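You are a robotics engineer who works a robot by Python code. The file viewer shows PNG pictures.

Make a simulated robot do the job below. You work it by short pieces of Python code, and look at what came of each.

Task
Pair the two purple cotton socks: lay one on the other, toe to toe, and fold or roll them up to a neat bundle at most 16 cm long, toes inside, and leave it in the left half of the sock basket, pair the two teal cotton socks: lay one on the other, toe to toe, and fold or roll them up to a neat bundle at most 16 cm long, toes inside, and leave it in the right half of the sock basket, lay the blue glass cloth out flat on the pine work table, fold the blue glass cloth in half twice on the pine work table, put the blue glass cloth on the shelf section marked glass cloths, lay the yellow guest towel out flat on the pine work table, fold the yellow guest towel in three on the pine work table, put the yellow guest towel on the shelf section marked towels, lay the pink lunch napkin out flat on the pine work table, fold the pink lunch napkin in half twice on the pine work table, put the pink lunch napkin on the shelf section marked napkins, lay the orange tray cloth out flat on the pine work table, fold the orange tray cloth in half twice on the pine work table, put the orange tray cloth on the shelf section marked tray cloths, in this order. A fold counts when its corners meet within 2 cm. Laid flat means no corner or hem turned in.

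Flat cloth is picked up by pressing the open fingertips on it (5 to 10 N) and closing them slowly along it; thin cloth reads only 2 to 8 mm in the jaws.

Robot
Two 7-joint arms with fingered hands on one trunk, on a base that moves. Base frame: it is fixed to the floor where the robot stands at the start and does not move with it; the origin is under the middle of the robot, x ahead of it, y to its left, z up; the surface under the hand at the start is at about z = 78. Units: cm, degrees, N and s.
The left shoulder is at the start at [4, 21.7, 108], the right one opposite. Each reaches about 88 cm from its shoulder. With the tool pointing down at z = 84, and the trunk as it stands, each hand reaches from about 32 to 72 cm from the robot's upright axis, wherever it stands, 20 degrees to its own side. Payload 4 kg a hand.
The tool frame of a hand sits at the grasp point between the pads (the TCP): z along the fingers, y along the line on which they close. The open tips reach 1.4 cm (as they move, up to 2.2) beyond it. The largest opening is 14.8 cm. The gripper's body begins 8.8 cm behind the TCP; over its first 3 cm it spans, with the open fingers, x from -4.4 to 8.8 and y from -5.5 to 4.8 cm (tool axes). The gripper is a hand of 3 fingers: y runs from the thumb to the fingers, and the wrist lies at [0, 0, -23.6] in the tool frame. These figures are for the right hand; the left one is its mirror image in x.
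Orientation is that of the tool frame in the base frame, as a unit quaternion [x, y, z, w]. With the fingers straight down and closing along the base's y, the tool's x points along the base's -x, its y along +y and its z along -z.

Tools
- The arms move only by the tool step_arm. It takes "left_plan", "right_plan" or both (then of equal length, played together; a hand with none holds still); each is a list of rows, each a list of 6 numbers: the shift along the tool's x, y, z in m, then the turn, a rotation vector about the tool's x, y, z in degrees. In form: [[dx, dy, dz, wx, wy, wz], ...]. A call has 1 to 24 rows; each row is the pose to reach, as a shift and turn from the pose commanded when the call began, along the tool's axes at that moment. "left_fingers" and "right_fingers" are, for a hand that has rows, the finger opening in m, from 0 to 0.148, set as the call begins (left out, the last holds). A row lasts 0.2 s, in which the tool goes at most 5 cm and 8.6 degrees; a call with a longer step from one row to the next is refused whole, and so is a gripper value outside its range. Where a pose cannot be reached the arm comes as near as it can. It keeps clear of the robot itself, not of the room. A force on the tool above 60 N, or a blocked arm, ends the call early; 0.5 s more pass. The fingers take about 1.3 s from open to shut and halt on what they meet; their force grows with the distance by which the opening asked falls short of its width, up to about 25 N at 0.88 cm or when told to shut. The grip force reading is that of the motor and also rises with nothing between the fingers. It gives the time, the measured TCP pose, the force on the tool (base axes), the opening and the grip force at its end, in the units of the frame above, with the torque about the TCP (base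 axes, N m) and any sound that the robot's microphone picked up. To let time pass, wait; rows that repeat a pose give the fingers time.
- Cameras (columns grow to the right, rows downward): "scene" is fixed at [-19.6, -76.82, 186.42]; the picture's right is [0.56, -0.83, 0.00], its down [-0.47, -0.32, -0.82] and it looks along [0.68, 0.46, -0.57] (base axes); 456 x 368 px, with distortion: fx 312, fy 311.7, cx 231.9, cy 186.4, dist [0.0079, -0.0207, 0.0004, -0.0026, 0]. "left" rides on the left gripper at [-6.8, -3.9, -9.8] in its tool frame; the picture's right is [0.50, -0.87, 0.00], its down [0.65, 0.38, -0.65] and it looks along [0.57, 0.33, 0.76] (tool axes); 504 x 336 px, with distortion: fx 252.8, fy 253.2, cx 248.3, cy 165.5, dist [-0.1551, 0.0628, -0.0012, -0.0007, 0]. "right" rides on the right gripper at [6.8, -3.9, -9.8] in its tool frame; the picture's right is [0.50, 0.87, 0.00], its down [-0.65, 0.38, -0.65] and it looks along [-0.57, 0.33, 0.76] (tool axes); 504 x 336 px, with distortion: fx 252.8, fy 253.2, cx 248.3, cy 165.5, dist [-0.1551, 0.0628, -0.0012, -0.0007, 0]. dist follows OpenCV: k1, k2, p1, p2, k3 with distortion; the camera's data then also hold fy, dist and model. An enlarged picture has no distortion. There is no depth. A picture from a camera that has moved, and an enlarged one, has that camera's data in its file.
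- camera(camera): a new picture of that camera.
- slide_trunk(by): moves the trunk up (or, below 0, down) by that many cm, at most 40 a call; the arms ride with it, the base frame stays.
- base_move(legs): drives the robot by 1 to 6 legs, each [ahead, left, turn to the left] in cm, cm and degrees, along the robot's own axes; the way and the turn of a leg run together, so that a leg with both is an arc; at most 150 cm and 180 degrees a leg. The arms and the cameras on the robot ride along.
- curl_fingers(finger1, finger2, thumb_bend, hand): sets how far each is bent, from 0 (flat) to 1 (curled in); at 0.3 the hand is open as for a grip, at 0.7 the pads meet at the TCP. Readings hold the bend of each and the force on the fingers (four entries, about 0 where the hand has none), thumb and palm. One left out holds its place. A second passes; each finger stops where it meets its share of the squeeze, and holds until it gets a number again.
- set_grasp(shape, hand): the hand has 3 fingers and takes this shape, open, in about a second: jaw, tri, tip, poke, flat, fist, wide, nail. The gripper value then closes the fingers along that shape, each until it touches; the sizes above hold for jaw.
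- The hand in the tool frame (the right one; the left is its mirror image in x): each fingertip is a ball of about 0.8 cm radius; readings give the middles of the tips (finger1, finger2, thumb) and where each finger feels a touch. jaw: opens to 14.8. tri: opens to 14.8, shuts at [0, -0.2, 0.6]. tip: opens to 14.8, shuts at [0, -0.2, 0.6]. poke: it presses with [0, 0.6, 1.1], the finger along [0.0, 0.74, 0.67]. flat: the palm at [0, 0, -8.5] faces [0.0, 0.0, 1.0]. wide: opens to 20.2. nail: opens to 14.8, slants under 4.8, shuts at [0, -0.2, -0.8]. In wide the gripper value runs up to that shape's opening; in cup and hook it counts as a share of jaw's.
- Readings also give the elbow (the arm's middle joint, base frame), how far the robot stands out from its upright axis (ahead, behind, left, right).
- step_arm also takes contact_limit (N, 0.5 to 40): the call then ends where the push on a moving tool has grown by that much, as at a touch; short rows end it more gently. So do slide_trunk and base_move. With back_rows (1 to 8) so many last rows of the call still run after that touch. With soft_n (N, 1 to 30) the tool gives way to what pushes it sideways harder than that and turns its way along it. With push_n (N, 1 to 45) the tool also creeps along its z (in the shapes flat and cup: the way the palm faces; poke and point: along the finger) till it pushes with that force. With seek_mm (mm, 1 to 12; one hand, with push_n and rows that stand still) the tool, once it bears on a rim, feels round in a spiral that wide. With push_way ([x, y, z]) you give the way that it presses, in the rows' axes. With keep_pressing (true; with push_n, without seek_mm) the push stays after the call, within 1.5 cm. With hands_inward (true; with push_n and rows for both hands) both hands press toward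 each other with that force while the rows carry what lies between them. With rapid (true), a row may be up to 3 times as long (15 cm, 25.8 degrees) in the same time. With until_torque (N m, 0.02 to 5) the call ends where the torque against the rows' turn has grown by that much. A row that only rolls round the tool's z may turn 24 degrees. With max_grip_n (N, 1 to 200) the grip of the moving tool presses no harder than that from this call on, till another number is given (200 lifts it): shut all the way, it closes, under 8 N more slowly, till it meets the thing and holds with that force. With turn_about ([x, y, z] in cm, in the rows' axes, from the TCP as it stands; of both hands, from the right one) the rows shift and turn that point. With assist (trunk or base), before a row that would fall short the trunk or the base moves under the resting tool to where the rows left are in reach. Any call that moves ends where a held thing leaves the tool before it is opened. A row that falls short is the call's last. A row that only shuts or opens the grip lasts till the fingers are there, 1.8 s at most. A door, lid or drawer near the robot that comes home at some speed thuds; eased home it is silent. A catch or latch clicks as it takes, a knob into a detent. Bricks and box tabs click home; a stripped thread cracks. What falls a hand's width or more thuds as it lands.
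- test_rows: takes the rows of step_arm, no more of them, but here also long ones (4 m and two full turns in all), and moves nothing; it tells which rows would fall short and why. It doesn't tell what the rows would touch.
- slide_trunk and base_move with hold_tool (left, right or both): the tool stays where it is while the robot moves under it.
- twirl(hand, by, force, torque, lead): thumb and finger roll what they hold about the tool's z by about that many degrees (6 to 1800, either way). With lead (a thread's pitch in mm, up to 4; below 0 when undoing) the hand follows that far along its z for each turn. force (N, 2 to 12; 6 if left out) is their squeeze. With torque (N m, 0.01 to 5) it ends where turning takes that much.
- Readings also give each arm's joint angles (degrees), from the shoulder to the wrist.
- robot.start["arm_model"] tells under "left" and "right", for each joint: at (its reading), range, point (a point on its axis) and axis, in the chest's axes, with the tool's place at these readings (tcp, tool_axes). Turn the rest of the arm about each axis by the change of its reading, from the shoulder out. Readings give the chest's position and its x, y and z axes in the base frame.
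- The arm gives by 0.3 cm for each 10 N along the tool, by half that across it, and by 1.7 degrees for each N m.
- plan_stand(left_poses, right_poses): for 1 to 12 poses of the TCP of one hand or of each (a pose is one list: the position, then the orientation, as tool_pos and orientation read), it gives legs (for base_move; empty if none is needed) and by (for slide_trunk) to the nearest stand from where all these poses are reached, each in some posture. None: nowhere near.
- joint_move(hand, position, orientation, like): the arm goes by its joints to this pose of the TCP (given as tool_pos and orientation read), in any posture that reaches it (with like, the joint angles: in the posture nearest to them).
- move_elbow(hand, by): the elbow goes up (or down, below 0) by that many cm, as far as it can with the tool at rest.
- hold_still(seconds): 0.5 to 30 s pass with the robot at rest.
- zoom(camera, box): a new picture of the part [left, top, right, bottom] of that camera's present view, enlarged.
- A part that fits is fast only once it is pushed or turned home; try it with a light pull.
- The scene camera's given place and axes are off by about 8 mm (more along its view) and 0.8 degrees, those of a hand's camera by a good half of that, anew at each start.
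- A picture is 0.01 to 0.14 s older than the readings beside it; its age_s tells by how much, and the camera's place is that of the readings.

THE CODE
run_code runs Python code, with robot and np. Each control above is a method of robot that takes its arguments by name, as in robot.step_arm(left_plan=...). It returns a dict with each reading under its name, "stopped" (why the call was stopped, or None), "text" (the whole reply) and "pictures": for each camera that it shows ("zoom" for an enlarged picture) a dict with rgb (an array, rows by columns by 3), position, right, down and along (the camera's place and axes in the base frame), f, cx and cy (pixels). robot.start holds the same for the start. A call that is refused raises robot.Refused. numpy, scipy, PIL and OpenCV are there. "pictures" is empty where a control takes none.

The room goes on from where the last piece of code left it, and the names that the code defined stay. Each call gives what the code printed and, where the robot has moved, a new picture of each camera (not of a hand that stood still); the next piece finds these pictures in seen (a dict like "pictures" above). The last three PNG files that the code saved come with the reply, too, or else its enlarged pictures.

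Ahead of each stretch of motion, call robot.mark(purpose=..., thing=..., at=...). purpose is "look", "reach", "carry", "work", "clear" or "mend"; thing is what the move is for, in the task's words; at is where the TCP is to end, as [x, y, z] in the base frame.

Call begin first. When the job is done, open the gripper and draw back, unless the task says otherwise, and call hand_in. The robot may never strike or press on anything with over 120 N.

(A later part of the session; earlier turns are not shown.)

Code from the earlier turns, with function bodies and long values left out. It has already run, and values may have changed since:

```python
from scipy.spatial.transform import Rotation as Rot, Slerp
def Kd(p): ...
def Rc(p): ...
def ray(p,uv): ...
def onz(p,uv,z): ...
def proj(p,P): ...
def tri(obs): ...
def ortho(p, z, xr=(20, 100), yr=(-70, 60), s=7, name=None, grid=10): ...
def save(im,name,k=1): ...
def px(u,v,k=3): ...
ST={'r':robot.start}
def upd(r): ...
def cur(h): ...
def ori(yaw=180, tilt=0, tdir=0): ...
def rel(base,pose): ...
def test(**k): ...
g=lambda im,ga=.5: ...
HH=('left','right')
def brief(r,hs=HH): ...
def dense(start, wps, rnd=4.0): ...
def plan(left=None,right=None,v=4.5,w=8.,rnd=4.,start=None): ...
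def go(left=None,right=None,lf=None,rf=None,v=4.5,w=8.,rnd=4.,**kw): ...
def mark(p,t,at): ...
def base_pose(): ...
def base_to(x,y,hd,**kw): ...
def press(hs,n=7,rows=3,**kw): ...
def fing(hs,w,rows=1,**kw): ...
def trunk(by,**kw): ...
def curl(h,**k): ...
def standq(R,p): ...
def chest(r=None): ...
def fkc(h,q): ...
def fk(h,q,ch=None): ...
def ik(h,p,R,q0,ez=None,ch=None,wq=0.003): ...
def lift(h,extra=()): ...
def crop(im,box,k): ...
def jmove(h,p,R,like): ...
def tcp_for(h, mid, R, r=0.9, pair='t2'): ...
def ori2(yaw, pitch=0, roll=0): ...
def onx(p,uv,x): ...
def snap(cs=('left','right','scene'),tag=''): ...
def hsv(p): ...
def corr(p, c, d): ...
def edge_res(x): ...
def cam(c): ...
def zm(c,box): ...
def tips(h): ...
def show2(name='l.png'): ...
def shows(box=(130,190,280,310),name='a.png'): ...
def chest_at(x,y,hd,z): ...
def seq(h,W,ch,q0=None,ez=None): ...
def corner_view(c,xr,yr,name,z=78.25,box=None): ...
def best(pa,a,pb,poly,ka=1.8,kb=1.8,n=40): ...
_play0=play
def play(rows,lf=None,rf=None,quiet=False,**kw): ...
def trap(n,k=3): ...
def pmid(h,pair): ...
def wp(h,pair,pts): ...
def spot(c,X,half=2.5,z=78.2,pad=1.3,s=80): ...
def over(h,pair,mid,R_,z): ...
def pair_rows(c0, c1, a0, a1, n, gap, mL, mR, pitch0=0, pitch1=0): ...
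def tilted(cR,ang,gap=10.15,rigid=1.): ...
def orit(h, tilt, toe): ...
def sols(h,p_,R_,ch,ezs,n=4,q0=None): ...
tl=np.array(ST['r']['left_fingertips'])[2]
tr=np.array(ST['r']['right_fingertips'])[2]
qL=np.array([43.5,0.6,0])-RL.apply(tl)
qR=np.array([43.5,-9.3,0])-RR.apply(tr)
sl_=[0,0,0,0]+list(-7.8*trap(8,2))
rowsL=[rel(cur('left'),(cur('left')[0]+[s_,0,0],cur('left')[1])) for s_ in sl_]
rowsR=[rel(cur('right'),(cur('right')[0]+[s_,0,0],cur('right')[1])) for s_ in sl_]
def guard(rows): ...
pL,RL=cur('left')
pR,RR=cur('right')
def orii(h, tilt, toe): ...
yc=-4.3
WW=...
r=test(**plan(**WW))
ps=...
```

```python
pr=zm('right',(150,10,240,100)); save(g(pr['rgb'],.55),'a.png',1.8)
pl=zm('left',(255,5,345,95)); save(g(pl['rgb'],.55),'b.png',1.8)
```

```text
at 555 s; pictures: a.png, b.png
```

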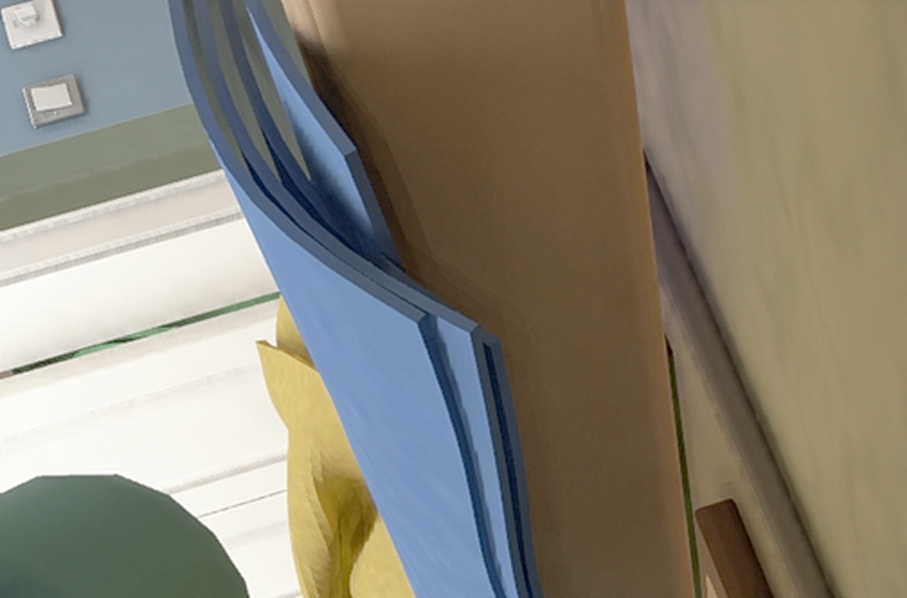

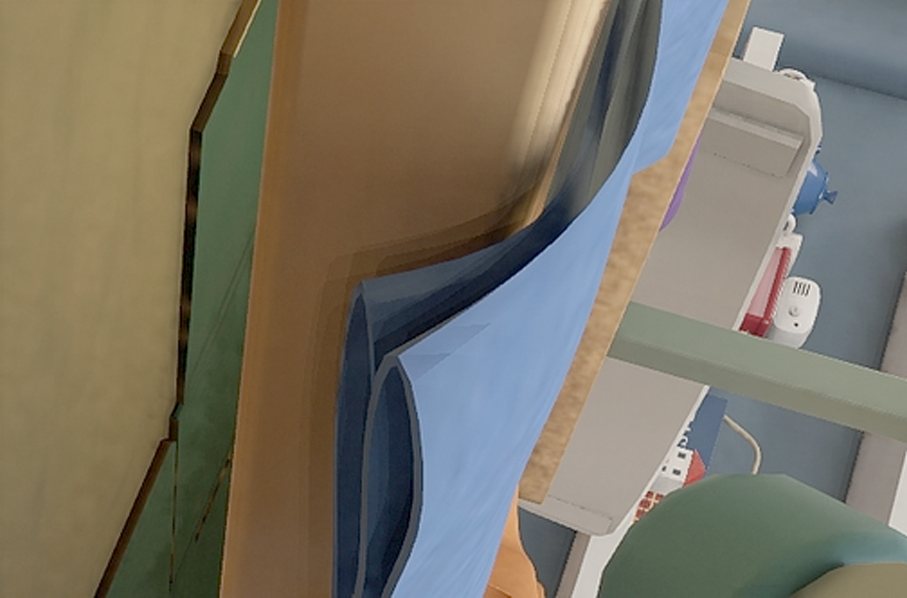

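```python
pr2=cam('right')
print('top',tri([(pr,px(422,320,1.8)),(ps,px(433,535,1.8))]))
print('2nd',tri([(pr,px(474,330,1.8)),(ps,px(430,542,1.8))]))
print('bottom',tri([(pr,px(350,153,1.8)),(ps,px(458,524,1.8))]))
print('top tube',tri([(pl,px(395,355,1.8)),(ps,px(189,389,1.8))]),tri([(pl,px(395,355,1.8)),(pr2,px(447,324,2))]))
print('low tube',tri([(pl,px(360,283,1.8)),(pr2,px(453,292,2))]))
print([onx(pr,px(498,342,1.8),x_)[0].round(2) for x_ in (30,30.5,31)])
```

```text
top (array([ 30.48, -12.71,  77.85]), [0.0684404758903624, 0.0684404758903516])
2nd (array([ 30.28, -12.64,  77.49]), [0.058038214334853344, 0.058038214334841916])
bottom (array([ 31.55, -13.38,  77.96]), [0.04792500768437843, 0.04792500768438194])
top tube (array([30.49,  3.89, 77.43]), [0.09912212142203651, 0.0991221214220363]) (array([30.46,  4.05, 77.54]), [0.043020323663793936, 0.04302032366382367])
low tube (array([31.84,  3.24, 76.78]), [0.07910814919005214, 0.0791081491900309])
[array([ 30.  , -12.67,  77.35]), array([ 30.5 , -12.12,  77.3 ]), array([ 31.  , -11.56,  77.26])]
at 555 s; pictures: none, as the robot has not moved
```

```python
mark('reach','blue glass cloth',(33.8,-10.6,80))
curl('left',finger1=.7,thumb_bend=.55); curl('right',finger1=.7,thumb_bend=.55)
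Rgl=orii('left',70,34); Rgr=orii('right',70,34)
def tipway(h,i,R_,pts):
    t=np.array(ST['r'][h+'_fingertips'])[i]; return [(np.array(p_,float)-R_.apply(t),R_) for p_ in pts]
pth=[(29,75.0),(32.25,75.3),(32.35,78.2),(33.,79.0),(34.0,79.25)]
WL=tipway('left',0,Rgl,[(x_,1.2,z_) for x_,z_ in pth]); WR=tipway('right',0,Rgr,[(x_,-10.5,z_) for x_,z_ in pth])
for p_,R_ in WR: print((p_+R_.apply(np.array(ST['r']['right_fingertips']))).round(1).tolist())
rows=plan(left=WL,right=WR,v=1.4,rnd=.4)
r=test(**rows)
```

```text
left bend [0.57, 0.47, 0.55] tips [[-2.61, 1.5, 1.05], [4.36, 2.55, 0.63], [0.01, -3.63, 0.57]] w 4.26 g 0.0 ff [0.0, 0.1, 0.0, 0.0, 0.1, 0.0] F [-0.2, 0.5, -0.4] None
right bend [0.6, 0.47, 0.55] tips [[2.04, 1.15, 1.0], [-4.24, 2.54, 0.57], [0.11, -3.6, 0.61]] w 3.79 g 0.1 ff [0.0, 0.1, 0.1, 0.1, 0.0, 0.0] F [0.1, 0.1, 0.0] None
[[29.0, -10.5, 75.0], [26.1, -5.7, 78.1], [30.8, -11.3, 79.7]]
[[32.2, -10.5, 75.3], [29.4, -5.7, 78.4], [34.1, -11.3, 80.0]]
[[32.4, -10.5, 78.2], [29.5, -5.7, 81.3], [34.2, -11.3, 82.9]]
[[33.0, -10.5, 79.0], [30.1, -5.7, 82.1], [34.8, -11.3, 83.7]]
[[34.0, -10.5, 79.2], [31.1, -5.7, 82.4], [35.8, -11.3, 84.0]]
every row is in reach
left fingertips at the last pose, as now bent (base frame): [[33.9, 1.1, 79.5], [31.3, -3.4, 81.2], [35.9, 2.3, 82.8]]
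right fingertips at the last pose, as now bent (base frame): [[33.9, -10.6, 79.2], [31.0, -5.7, 82.4], [35.7, -11.3, 84.1]]
at 558 s; pictures: scene, right, left
```

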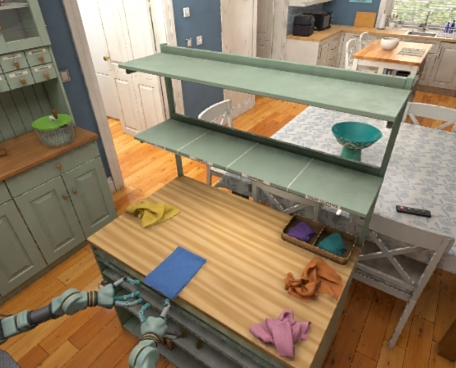

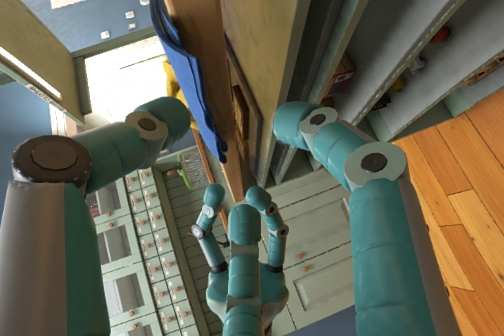

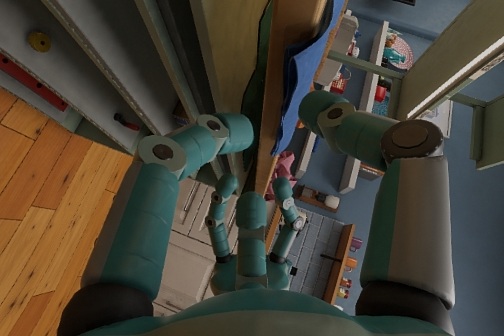

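```python
tl=np.array(ST['r']['left_fingertips']); print(tl,ST['r']['left_bend'])
tL=tl[0]; tR=tL*[-1,1,1]
pth=[(29,75.2),(30.6,75.5),(32.1,76.4),(32.4,78.2),(33.,79.0),(34.0,79.3)]
WL=[(np.array([x_,1.2,z_])-Rgl.apply(tL),Rgl) for x_,z_ in pth]; WR=[(np.array([x_,-10.5,z_])-Rgr.apply(tR),Rgr) for x_,z_ in pth]
for p_,R_ in WL: print((p_+R_.apply(tl)).round(1).tolist())
rows=plan(left=WL,right=WR,v=1.2,rnd=.4)
r=test(**rows)
if 'every row is in reach' in r['text']:
    _play0(rows)
    print(tips('left'),tips('right'))
    ps=shows((135,260,195,315),'a.png')
    pl=zm('left',(150,40,370,240)); save(g(pl['rgb'],.55),'b.png',1.8)
    pr=zm('right',(130,40,350,240)); save(g(pr['rgb'],.55),'c.png',1.8)
```

```text
[[-0.74  0.37  0.65]
 [ 4.36  2.55  0.63]
 [ 0.01 -3.63  0.57]] [0.7, 0.47, 0.55]
[[29.0, 1.2, 75.2], [26.3, -3.4, 76.9], [31.0, 2.4, 78.6]]
[[30.6, 1.2, 75.5], [27.9, -3.4, 77.2], [32.6, 2.4, 78.9]]
[[32.1, 1.2, 76.4], [29.4, -3.4, 78.1], [34.1, 2.4, 79.8]]
[[32.4, 1.2, 78.2], [29.7, -3.4, 79.9], [34.4, 2.4, 81.6]]
[[33.0, 1.2, 79.0], [30.3, -3.4, 80.7], [35.0, 2.4, 82.4]]
[[34.0, 1.2, 79.3], [31.3, -3.4, 81.0], [36.0, 2.4, 82.7]]
every row is in reach
left fingertips at the last pose, as now bent (base frame): [[33.9, 1.1, 79.5], [31.3, -3.4, 81.3], [35.9, 2.3, 82.9]]
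right fingertips at the last pose, as now bent (base frame): [[34.1, -11.0, 77.8], [31.3, -6.1, 81.0], [35.9, -11.7, 82.7]]
L p [33.4, 0.98, 80.64] F [-1.9, 0.3, 2.0] w 2.5 g 1.2 q [47, 20, -49, 73, -140, 26, 33] el [-9, 28, 87]
R p [33.24, -10.61, 80.33] F [-9.5, -2.6, 0.5] w 2.68 g 4.2 q [48, 24, -52, 74, -137, 23, 35] el [-10, -38, 88]
[[33.65  0.73 80.06]
 [31.23 -3.56 81.4 ]
 [35.87  2.16 83.09]] [[ 33.3  -10.26  79.6 ]
 [ 31.09  -6.18  81.03]
 [ 35.76 -11.85  82.67]]
at 561 s; pictures: scene, right, left, a.png, b.png, c.png
```

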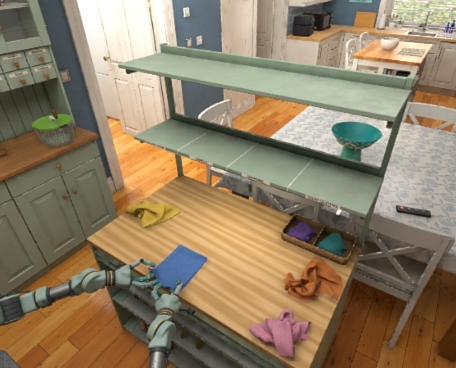

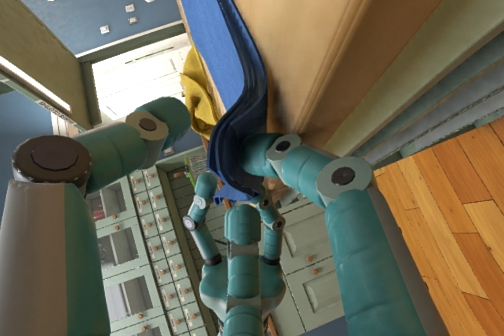

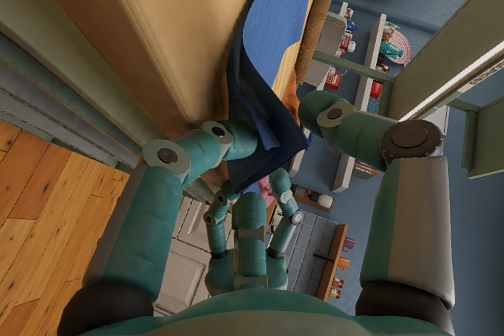

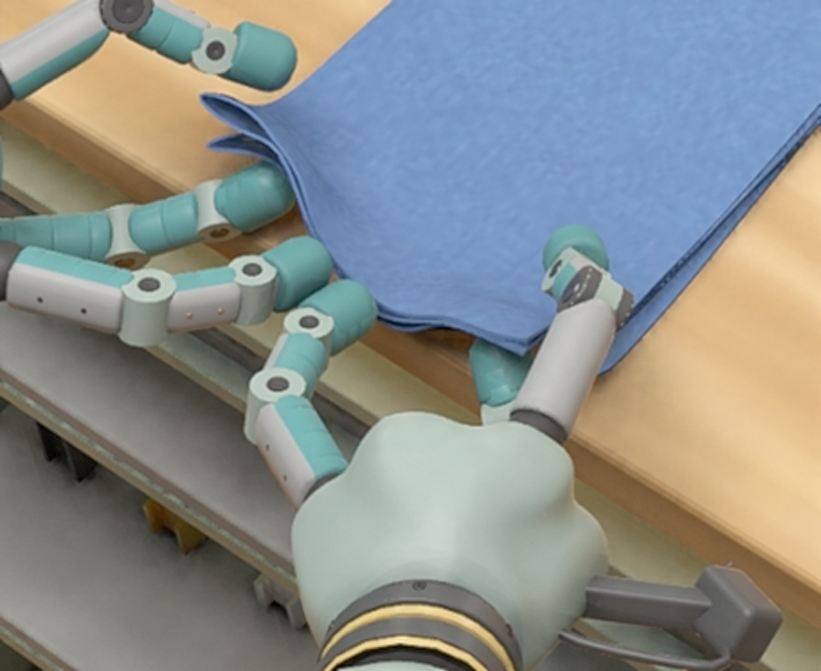

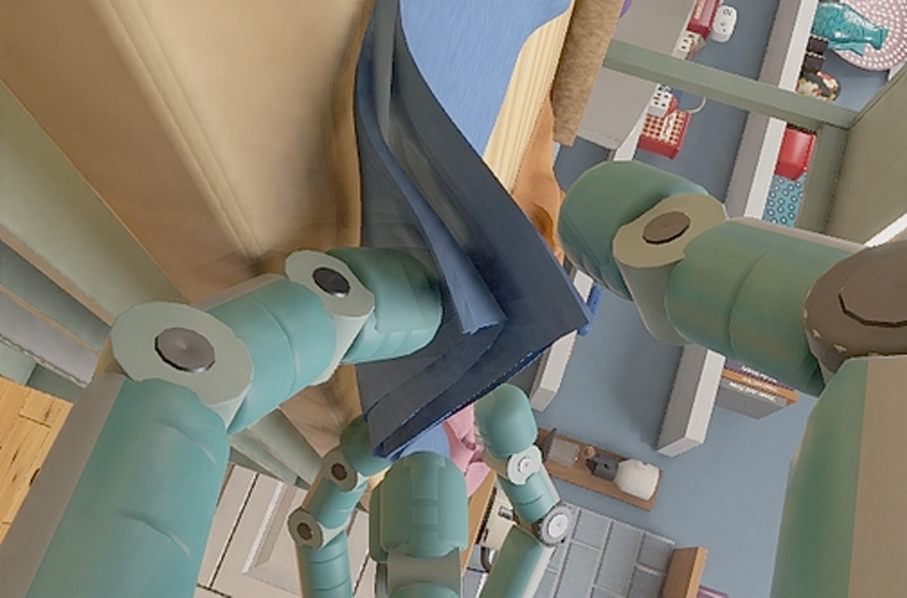

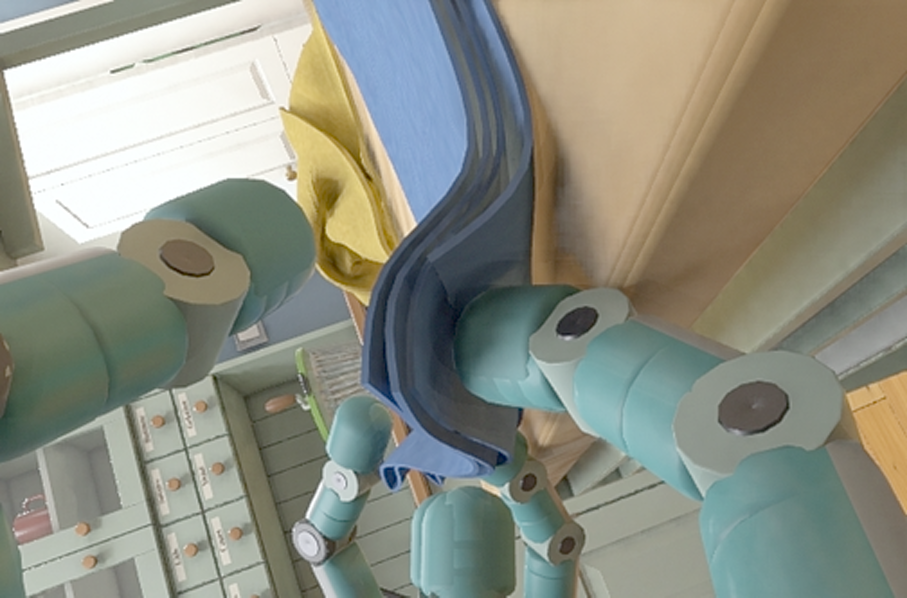

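```python
def ony(p_,uv,y_):
    rr_=ray(p_,uv)[0]; return p_['position']+rr_*(y_-p_['position'][1])/rr_[1]
for nm,uv,ys in [('bottom corner',(430,262),(-13.4,-13,-12.6)),('top corner',(366,388),(-12.7,-12.3)),('bottom hem',(425,335),(-12,-11,-10.3)),('bottom hem',(450,410),(-10.3,-9,-8))]:
    print(nm,[ony(pr,px(*uv,1.8),y_).round(2) for y_ in ys])
print('top corner',tri([(pr,px(366,388,1.8)),(ps,px(530,349,1.8))]))
print('low tube',tri([(pl,px(503,321,1.8)),(ps,px(210,146,1.8))]),'top tube',tri([(pl,px(588,320,1.8)),(ps,px(202,97,1.8))]))
print('low hem',[ony(pl,px(464,333,1.8),y_).round(2) for y_ in (2,1,0)])
```

```text
bottom corner [array([ 33.53, -13.4 ,  80.56]), array([ 33.71, -13.  ,  80.52]), array([ 33.9 , -12.6 ,  80.48])]
top corner [array([ 32.39, -12.7 ,  81.93]), array([ 32.51, -12.3 ,  81.95])]
bottom hem [array([ 33.08, -12.  ,  80.89]), array([ 33.43, -11.  ,  80.83]), array([ 33.68, -10.3 ,  80.8 ])]
bottom hem [array([ 32.27, -10.3 ,  80.84]), array([32.57, -9.  , 80.78]), array([32.8 , -8.  , 80.73])]
top corner (array([ 32.5 , -12.7 ,  81.96]), [0.10598616163461154, 0.105986161634616])
low tube (array([33.43,  2.72, 81.74]), [0.4017909735422566, 0.4017909735422726]) top tube (array([33.87,  3.35, 83.08]), [0.15779798525718064, 0.1577979852571585])
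low hem [array([33.61,  2.  , 81.42]), array([33.95,  1.  , 81.37]), array([34.28,  0.  , 81.31])]
at 561 s; pictures: none, as the robot has not moved
```

```python
mark('mend','blue glass cloth',(29,-10.6,78.8))
pL,RL=cur('left'); pR,RR=cur('right')
_play0({'left':[(pL+[0,0,.3],Rgl)],'right':[(pR+[-.2,0,.6],Rgr)]},quiet=True)
curl('right',finger1=.79,thumb_bend=.72); curl('left',finger1=.79,thumb_bend=.72)
pL,RL=cur('left'); pR,RR=cur('right'); print(tips('left'),tips('right'))
go(left=[(pL+[-3,0,-.3],Rgl),(pL+[-4.6,0,-1.9],Rgl)],right=[(pR+[-3,0,-.3],Rgr),(pR+[-4.6,0,-1.9],Rgr)],v=1.5,rnd=1)
print(tips('left'),tips('right'))
ps=shows((130,260,190,315),'a.png')
pl=zm('left',(150,40,370,240)); save(g(pl['rgb'],.55),'b.png',1.8)
pr=zm('right',(130,40,350,240)); save(g(pr['rgb'],.55),'c.png',1.8)
```

```text
right bend [0.78, 0.47, 0.69] tips [[-0.42, 0.01, -0.48], [-4.24, 2.54, 0.57], [-0.02, -1.14, 0.78]] w 0.29 g 0.0 ff [0.0, 0.0, 0.0, 0.0, 0.1, 0.1] F [0.0, -0.4, 0.5] None
left bend [0.73, 0.47, 0.69] tips [[0.04, 0.39, 0.25], [4.36, 2.55, 0.63], [0.07, -1.37, 0.84]] w 0.27 g 0.0 ff [0.0, 0.0, 0.0, 0.1, 0.0, 0.1] F [0.6, -0.3, -0.2] None
[[33.56  0.78 80.32]
 [31.42 -3.43 81.42]
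 [34.99  1.16 81.44]] [[ 32.55 -10.31  81.28]
 [ 31.01  -6.1   81.47]
 [ 34.26 -10.55  81.23]]
L p [28.92, 1.14, 78.89] F [-0.1, 0.0, -0.6] w 0.27 g 0.1 q [38, 22, -43, 84, -151, 30, 37] el [-13, 29, 83]
R p [28.67, -10.55, 78.92] F [-1.0, 0.3, -0.5] w 0.28 g 0.1 q [38, 25, -45, 86, -150, 28, 39] el [-13, -39, 84]
[[28.89  0.81 78.56]
 [26.75 -3.4  79.66]
 [30.32  1.19 79.68]] [[ 28.   -10.35  79.44]
 [ 26.5   -6.13  79.61]
 [ 29.71 -10.61  79.41]]
at 567 s; pictures: scene, right, left, a.png, b.png, c.png
```

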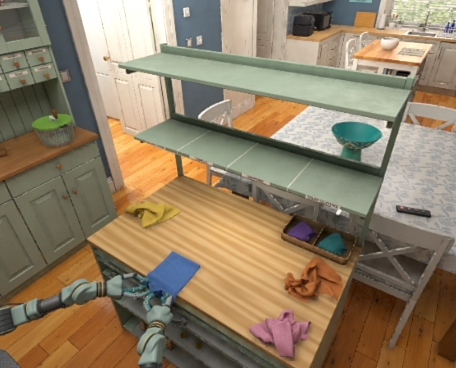

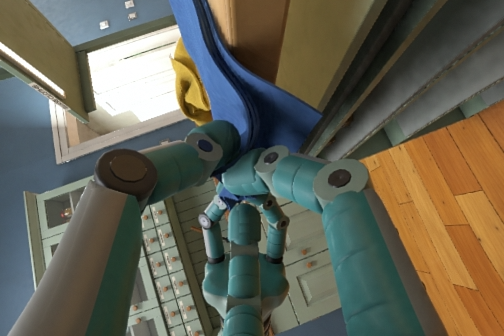

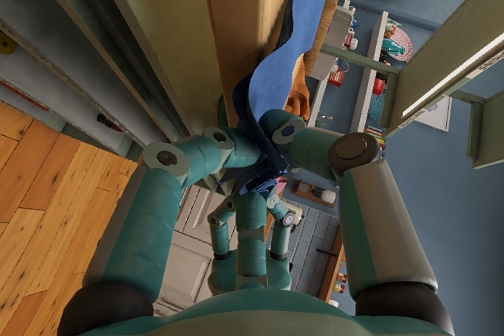

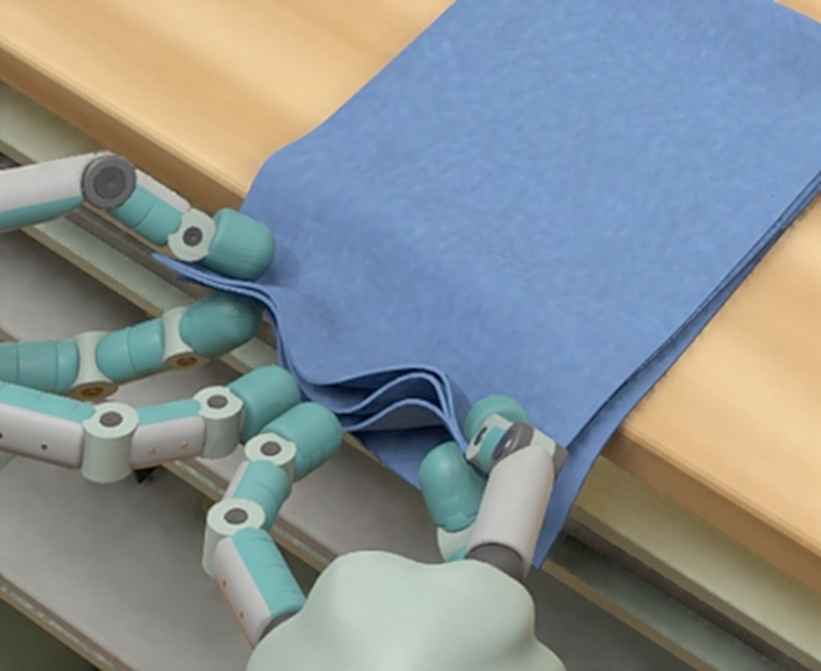

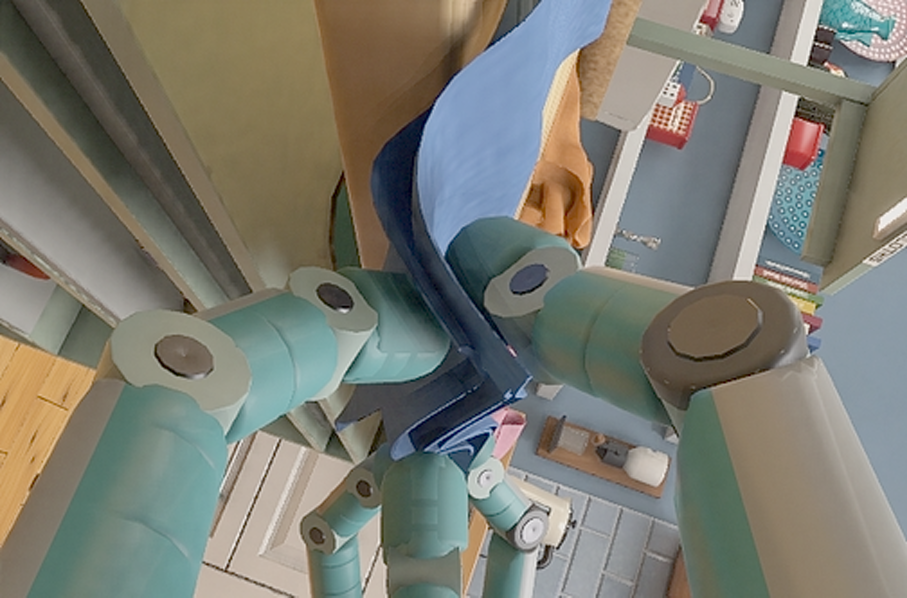

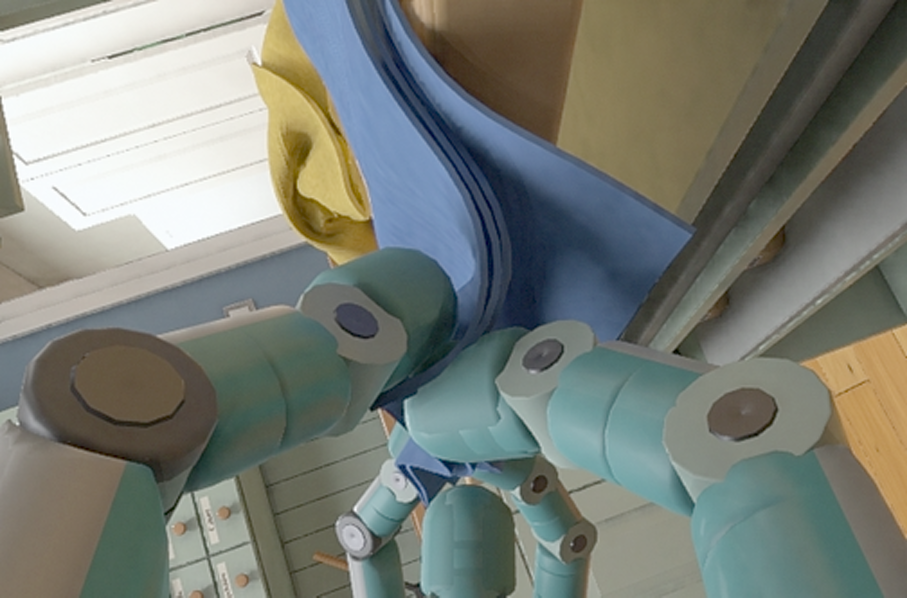

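```python
print('bottom corner',tri([(pr,px(695,230,1.8)),(ps,px(540,566,1.8))]))
pR,RR=cur('right')
mark('mend','blue glass cloth',pR+[-1.5,0,-.6])
_play0({'right':[(pR,Rgr),(pR,Rgr),(pR+[-.7,0,-.2],Rgr),(pR+[-1.5,0,-.6],Rgr),(pR+[-1.5,0,-.6],Rgr)]},rf=8.5)
print(tips('right'))
```

```text
bottom corner (array([ 28.39, -13.19,  75.75]), [0.06153785820883257, 0.06153785820882825])
R p [26.95, -10.65, 78.43] F [0.8, -0.3, 0.4] w 8.48 g 0.1 q [35, 26, -44, 89, -152, 30, 40] el [-15, -39, 83]
[[ 27.29 -12.5   73.68]
 [ 24.78  -6.23  79.13]
 [ 30.27 -12.37  81.86]]
at 568 s; pictures: scene, right
```

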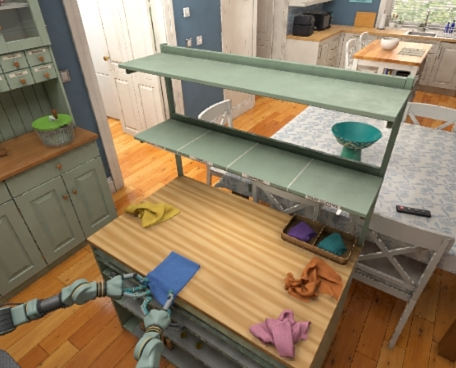

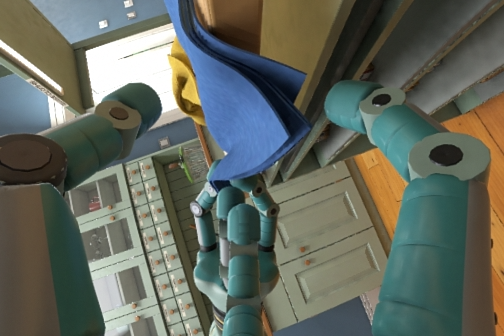

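```python
ps=shows((130,260,190,315),'a.png')
pl=zm('left',(150,40,370,240)); save(g(pl['rgb'],.55),'b.png',1.8)
pr=zm('right',(130,20,370,240)); save(g(pr['rgb'],.55),'c.png',1.8)
```

```text
at 568 s; pictures: a.png, b.png, c.png
```

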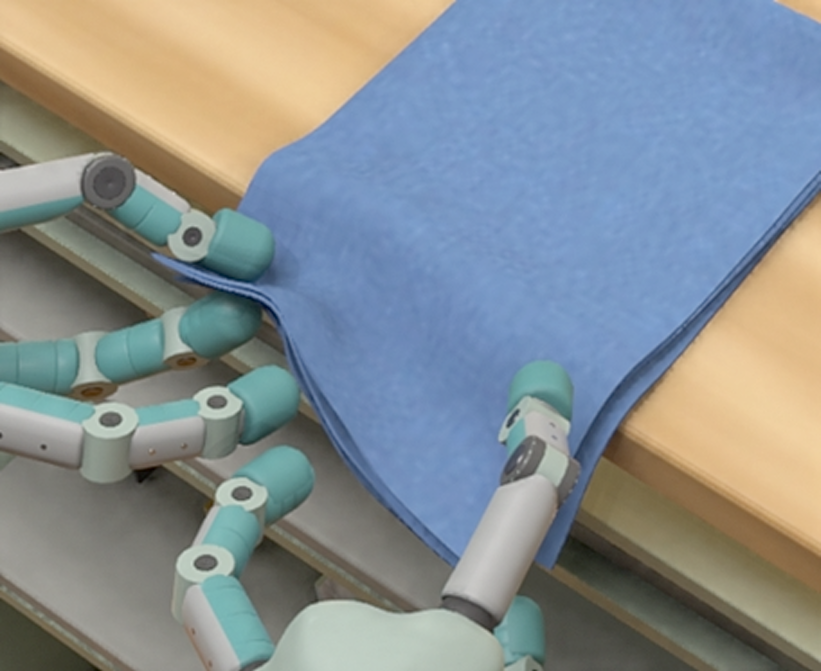

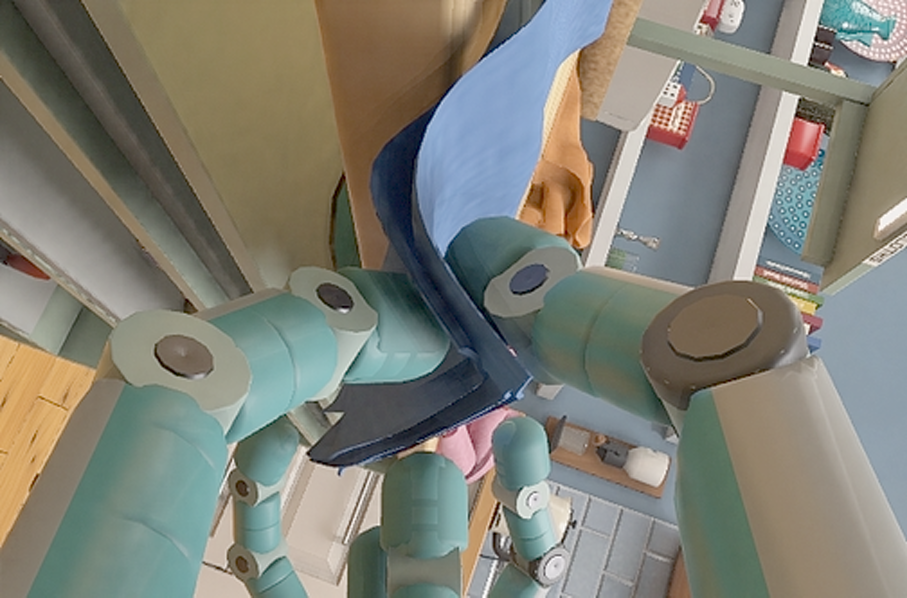

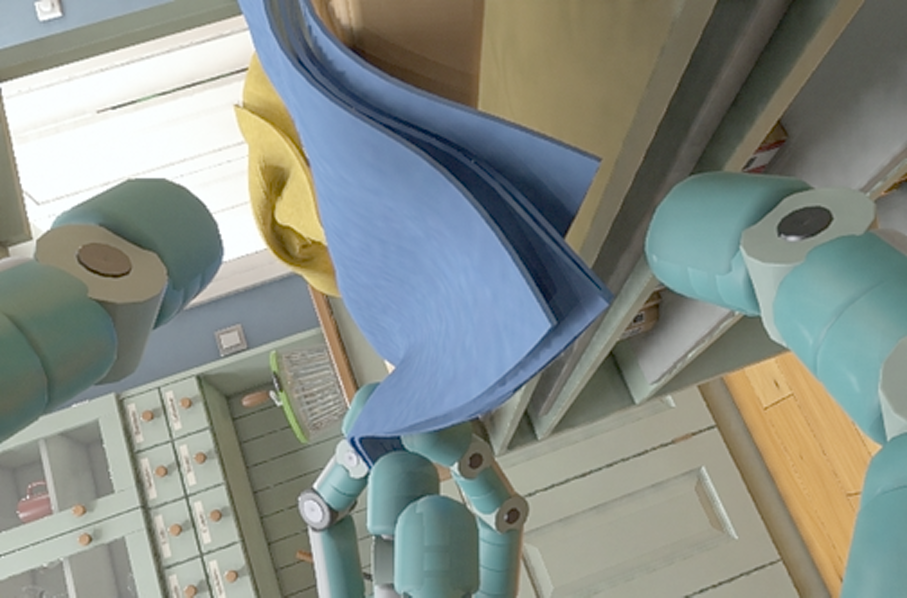

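```python
cb=tri([(pr,px(600,158,1.8)),(ps,px(553,568,1.8)),(pl,px(328,413,1.8))]); cm=tri([(pr,px(610,295,1.8)),(pl,px(309,457,1.8))]); ct=tri([(pr,px(553,325,1.8)),(pl,px(340,472,1.8))])
print(cb,cm,ct,np.linalg.norm(cb[0]-cm[0]),np.linalg.norm(cb[0]-ct[0]))
print('low tube',[ony(pl,px(466,348,1.8),y_).round(2) for y_ in (3.2,2.5)],'top tube',tri([(pl,px(532,378,1.8)),(ps,px(153,256,1.8))]))
```

```text
(array([ 29.02, -13.11,  74.97]), [0.24323197519651696, 0.054264986049917224, 0.2895694259511074]) (array([ 27.15, -11.87,  75.24]), [0.20323109416894775, 0.20323109416895604]) (array([ 27.01, -11.85,  76.43]), [0.2578293798842049, 0.257829379884219]) 2.25985482635909 2.7889254878209786
low tube [array([28.37,  3.2 , 79.92]), array([28.59,  2.5 , 79.89])] top tube (array([28.12,  3.14, 80.9 ]), [0.1778141048125441, 0.17781410481255408])
at 568 s; pictures: none, as the robot has not moved
```

```python
def rolled(h,R_,a):
    t=np.array([-.866 if h=='right' else .866,.5,0])*5
    c=[R_*Rot.from_rotvec([0,0,np.radians(s*a)]) for s in (1,-1)]
    return max(c,key=lambda Q:Q.apply(t)[2])
Rr2=rolled('right',orii('right',72,34),15)
pR,RR=cur('right')
WR=[(np.array([28.,-10.2,77.9]),Rr2),(np.array([31.0,-10.0,77.9]),Rr2)]
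for p_,R_ in WR: print((p_+R_.apply(np.array(ST['r']['right_fingertips']))).round(1).tolist())
rows=plan(right=WR,v=1.5,rnd=.5); r=test(**rows)
if 'every row is in reach' in r['text']:
    mark('reach','blue glass cloth',(30,-10,78.6))
    play(rows)
    curl('right',finger1=.61,thumb_bend=.61)
    print(tips('right'))
    pr=zm('right',(130,20,370,240)); save(g(pr['rgb'],.55),'c.png',1.8)
    ps=shows((130,260,190,315),'a.png')
```

```text
[[27.7, -11.0, 72.9], [26.3, -5.9, 79.7], [31.5, -12.8, 80.5]]
[[30.7, -10.8, 72.9], [29.3, -5.7, 79.7], [34.5, -12.6, 80.5]]
every row is in reach
right fingertips at the last pose, as now bent (base frame): [[30.8, -10.6, 72.8], [29.4, -5.6, 79.7], [34.6, -12.5, 80.4]]
R p [31.08, -9.9, 77.83] F [-0.2, 1.2, 0.5] w 8.48 g 0.1 q [40, 22, -45, 76, -138, 22, 42] el [-12, -37, 84]
right bend [0.6, 0.47, 0.6] tips [[2.29, 1.25, 0.58], [-4.24, 2.54, 0.57], [-0.02, -2.71, 0.62]] w 3.11 g 0.1 ff [0.0, 0.0, 0.0, 0.1, 0.1, 0.0] F [0.3, 0.0, 3.1] None
[[ 31.24 -10.24  75.2 ]
 [ 29.4   -5.66  79.67]
 [ 33.26 -11.17  79.22]]
at 571 s; pictures: scene, right, c.png, a.png
```

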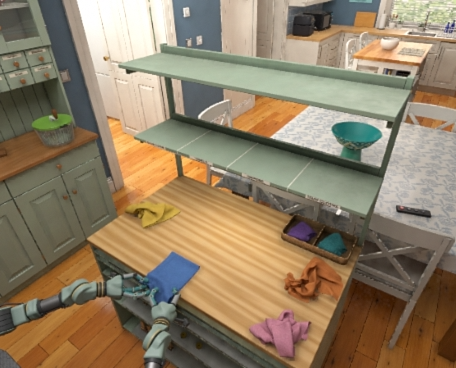

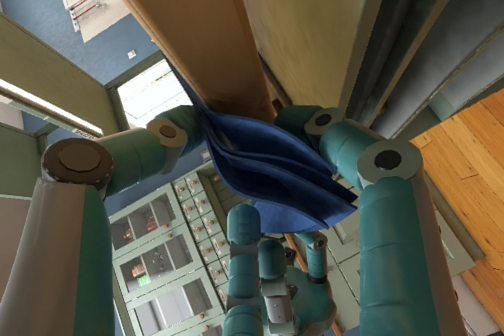

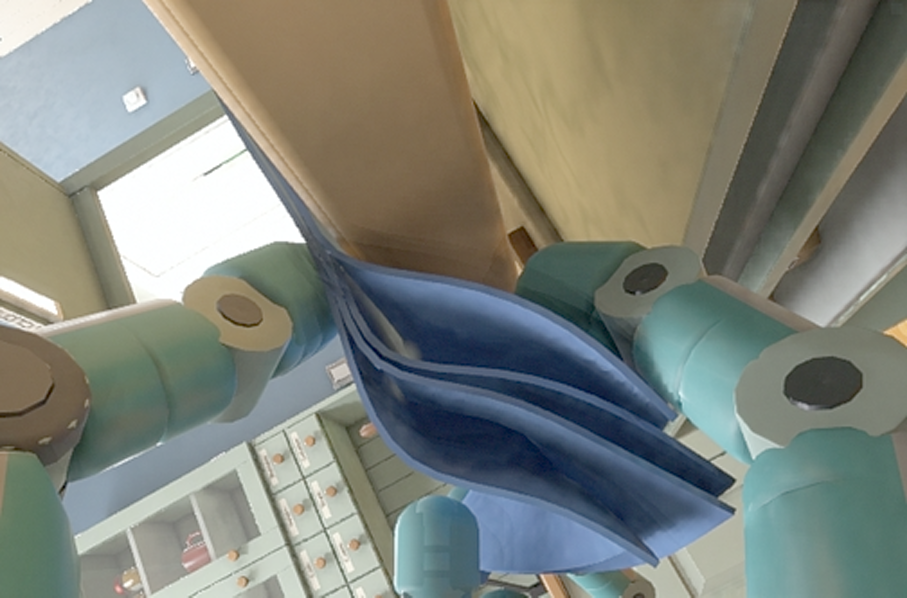

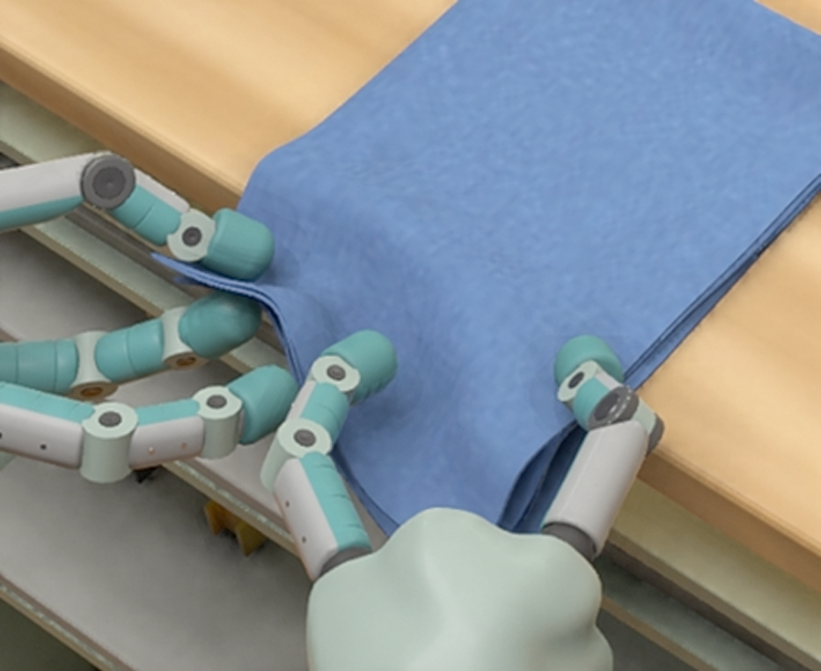

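```python
pl=zm('left',(150,150,290,270)); save(g(pl['rgb'],.5),'b.png',1.8)
for nm,uv in [('bottom',(675,420)),('third',(735,480)),('second',(735,512)),('top',(655,565))]:
    print(nm,[(X.round(2).tolist(),(proj(pl,X[None])[0]*1.8).round(0).tolist()) for X in [ony(pr,px(*uv,1.8),y_) for y_ in (-13.2,-12.5,-11.8)]])
ps=shows((180,240,215,275),'a.png')
```

```text
bottom [([27.82, -13.2, 75.3], [429.0, 197.0]), ([27.91, -12.5, 75.14], [420.0, 186.0]), ([28.0, -11.8, 74.99], [410.0, 174.0])]
third [([26.9, -13.2, 75.09], [405.0, 233.0]), ([26.9, -12.5, 74.92], [393.0, 225.0]), ([26.91, -11.8, 74.75], [380.0, 218.0])]
second [([26.59, -13.2, 75.29], [408.0, 249.0]), ([26.56, -12.5, 75.13], [396.0, 244.0]), ([26.54, -11.8, 74.98], [383.0, 238.0])]
top [([26.47, -13.2, 76.38], [452.0, 271.0]), ([26.44, -12.5, 76.32], [445.0, 268.0]), ([26.41, -11.8, 76.26], [437.0, 265.0])]
at 571 s; pictures: b.png, a.png
```

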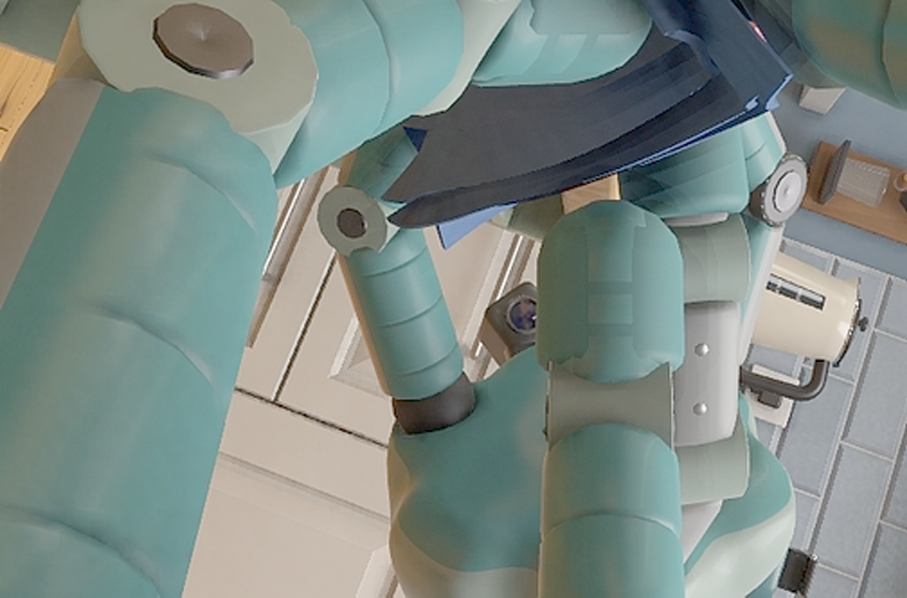

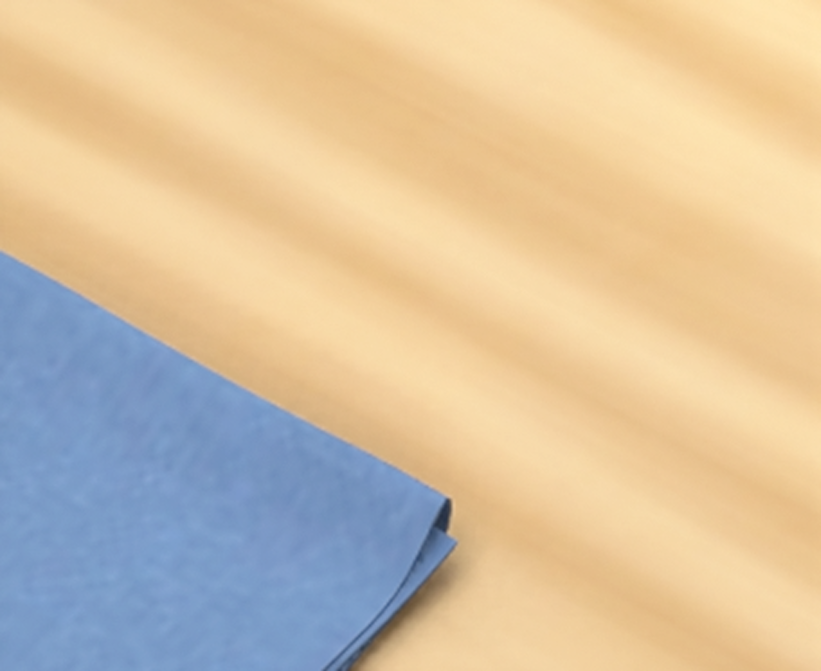

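```python
pR,RR=cur('right')
play({'right':[(pR+[0,0,.6],Rr2),(pR+[-.8,0,.7],Rr2),(pR+[-1.6,-.2,.5],Rr2)]},quiet=True)
mark('work','blue glass cloth',cur('right')[0])
curl('right',finger1=.745,thumb_bend=.745)
print(tips('right'))
pr=zm('right',(160,80,370,270)); save(g(pr['rgb'],.5),'c.png',1.8)
pl=zm('left',(170,100,330,260)); save(g(pl['rgb'],.5),'b.png',1.8)
ps=shows((130,265,185,315),'a.png')
```

```text
R p [29.94, -10.04, 78.43] F [0.0, 0.1, -0.1] w 2.82 g 0.0 q [37, 22, -41, 81, -144, 26, 44] el [-13, -37, 83]
STOPPED stopped in row 3 (right hand): the held thing left the tool; the commanded pose is now the measured one
right bend [0.68, 0.47, 0.69] tips [[0.88, 0.8, 0.47], [-4.24, 2.54, 0.57], [-0.03, -0.67, 0.39]] w 0.29 g 0.1 ff [0.1, 0.0, 0.0, 0.0, 0.1, 0.0] F [0.6, 0.5, -0.7] None
[[ 30.03  -9.78  77.15]
 [ 28.3   -5.72  80.27]
 [ 30.7  -10.17  78.7 ]]
at 574 s; pictures: scene, right, c.png, b.png, a.png
```

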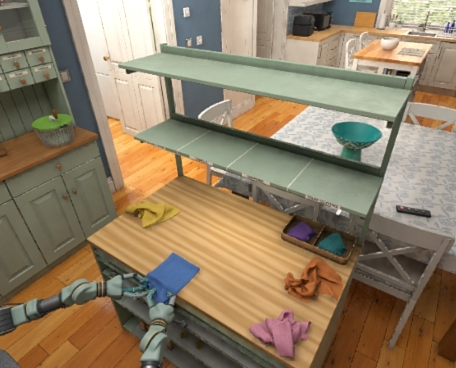

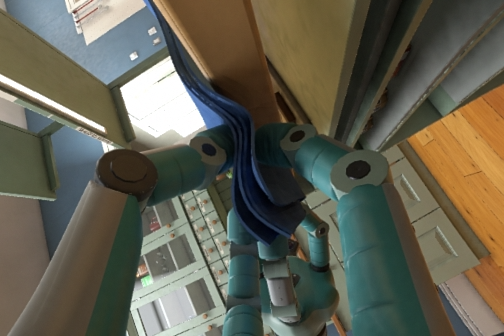

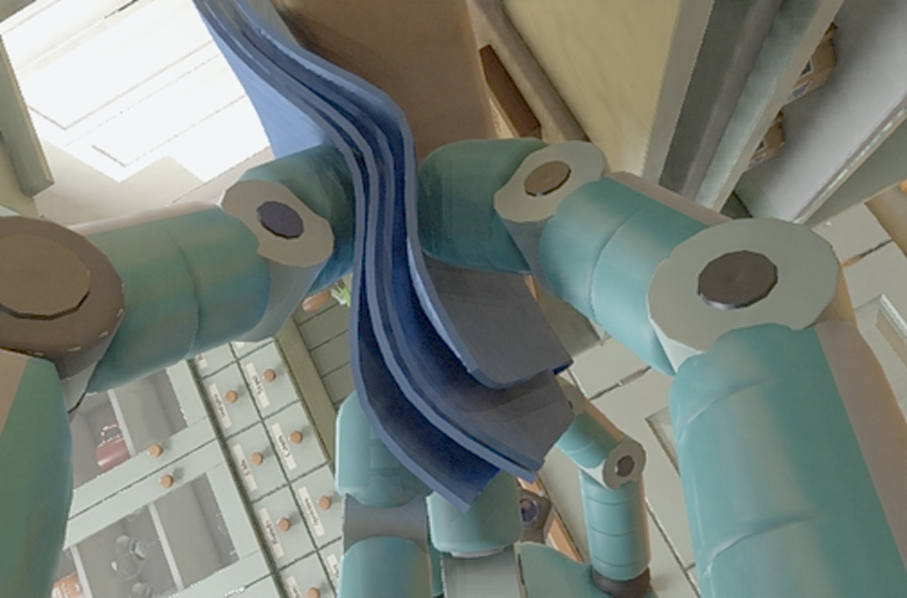

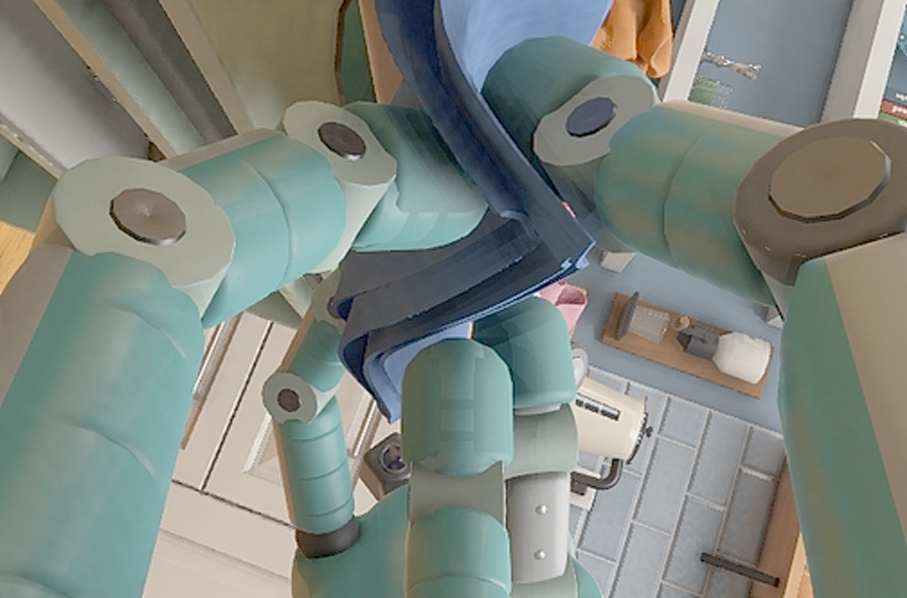

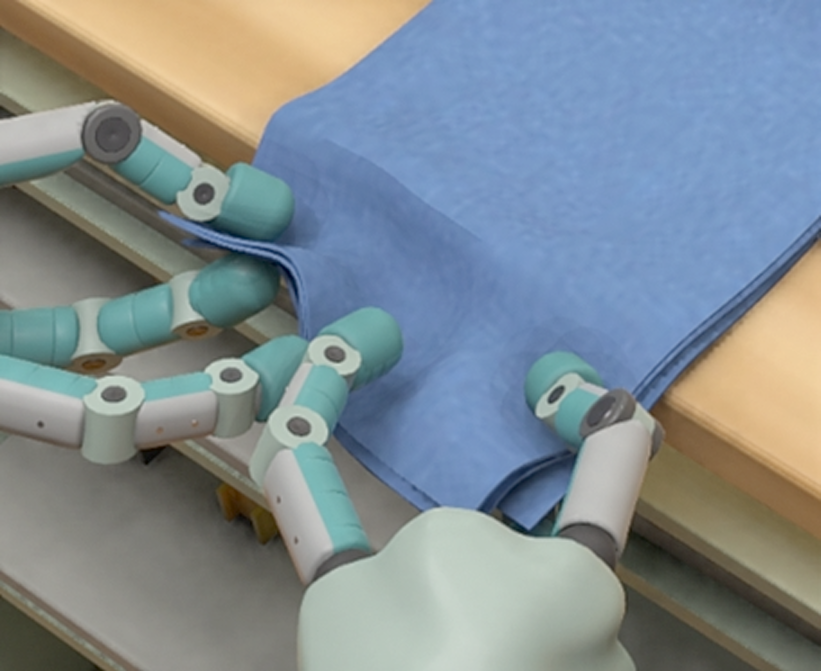

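```python
Rl2=rolled('left',orii('left',72,34),15)
pL,RL=cur('left')
mark('mend','blue glass cloth',(30.2,1,78.5))
play({'left':[(pL,RL),(pL,RL),(pL+[-.3,.3,-.2],RL),(pL+[-.6,.6,-.5],rolled('left',orii('left',71,34),7)),(pL+[-.6,.6,-.8],Rl2)]},lf=8.5)
print(tips('left'))
pl=zm('left',(130,20,370,240)); save(g(pl['rgb'],.5),'b.png',1.8)
ps=shows((130,265,185,315),'a.png')
```

```text
L p [28.28, 1.82, 78.14] F [0.3, 0.0, 0.9] w 8.5 g 0.0 q [33, 20, -37, 84, -148, 30, 42] el [-15, 29, 82]
[[27.96  2.57 73.  ]
 [26.58 -2.59 80.03]
 [31.84  4.56 80.81]]
at 576 s; pictures: scene, left, b.png, a.png
```

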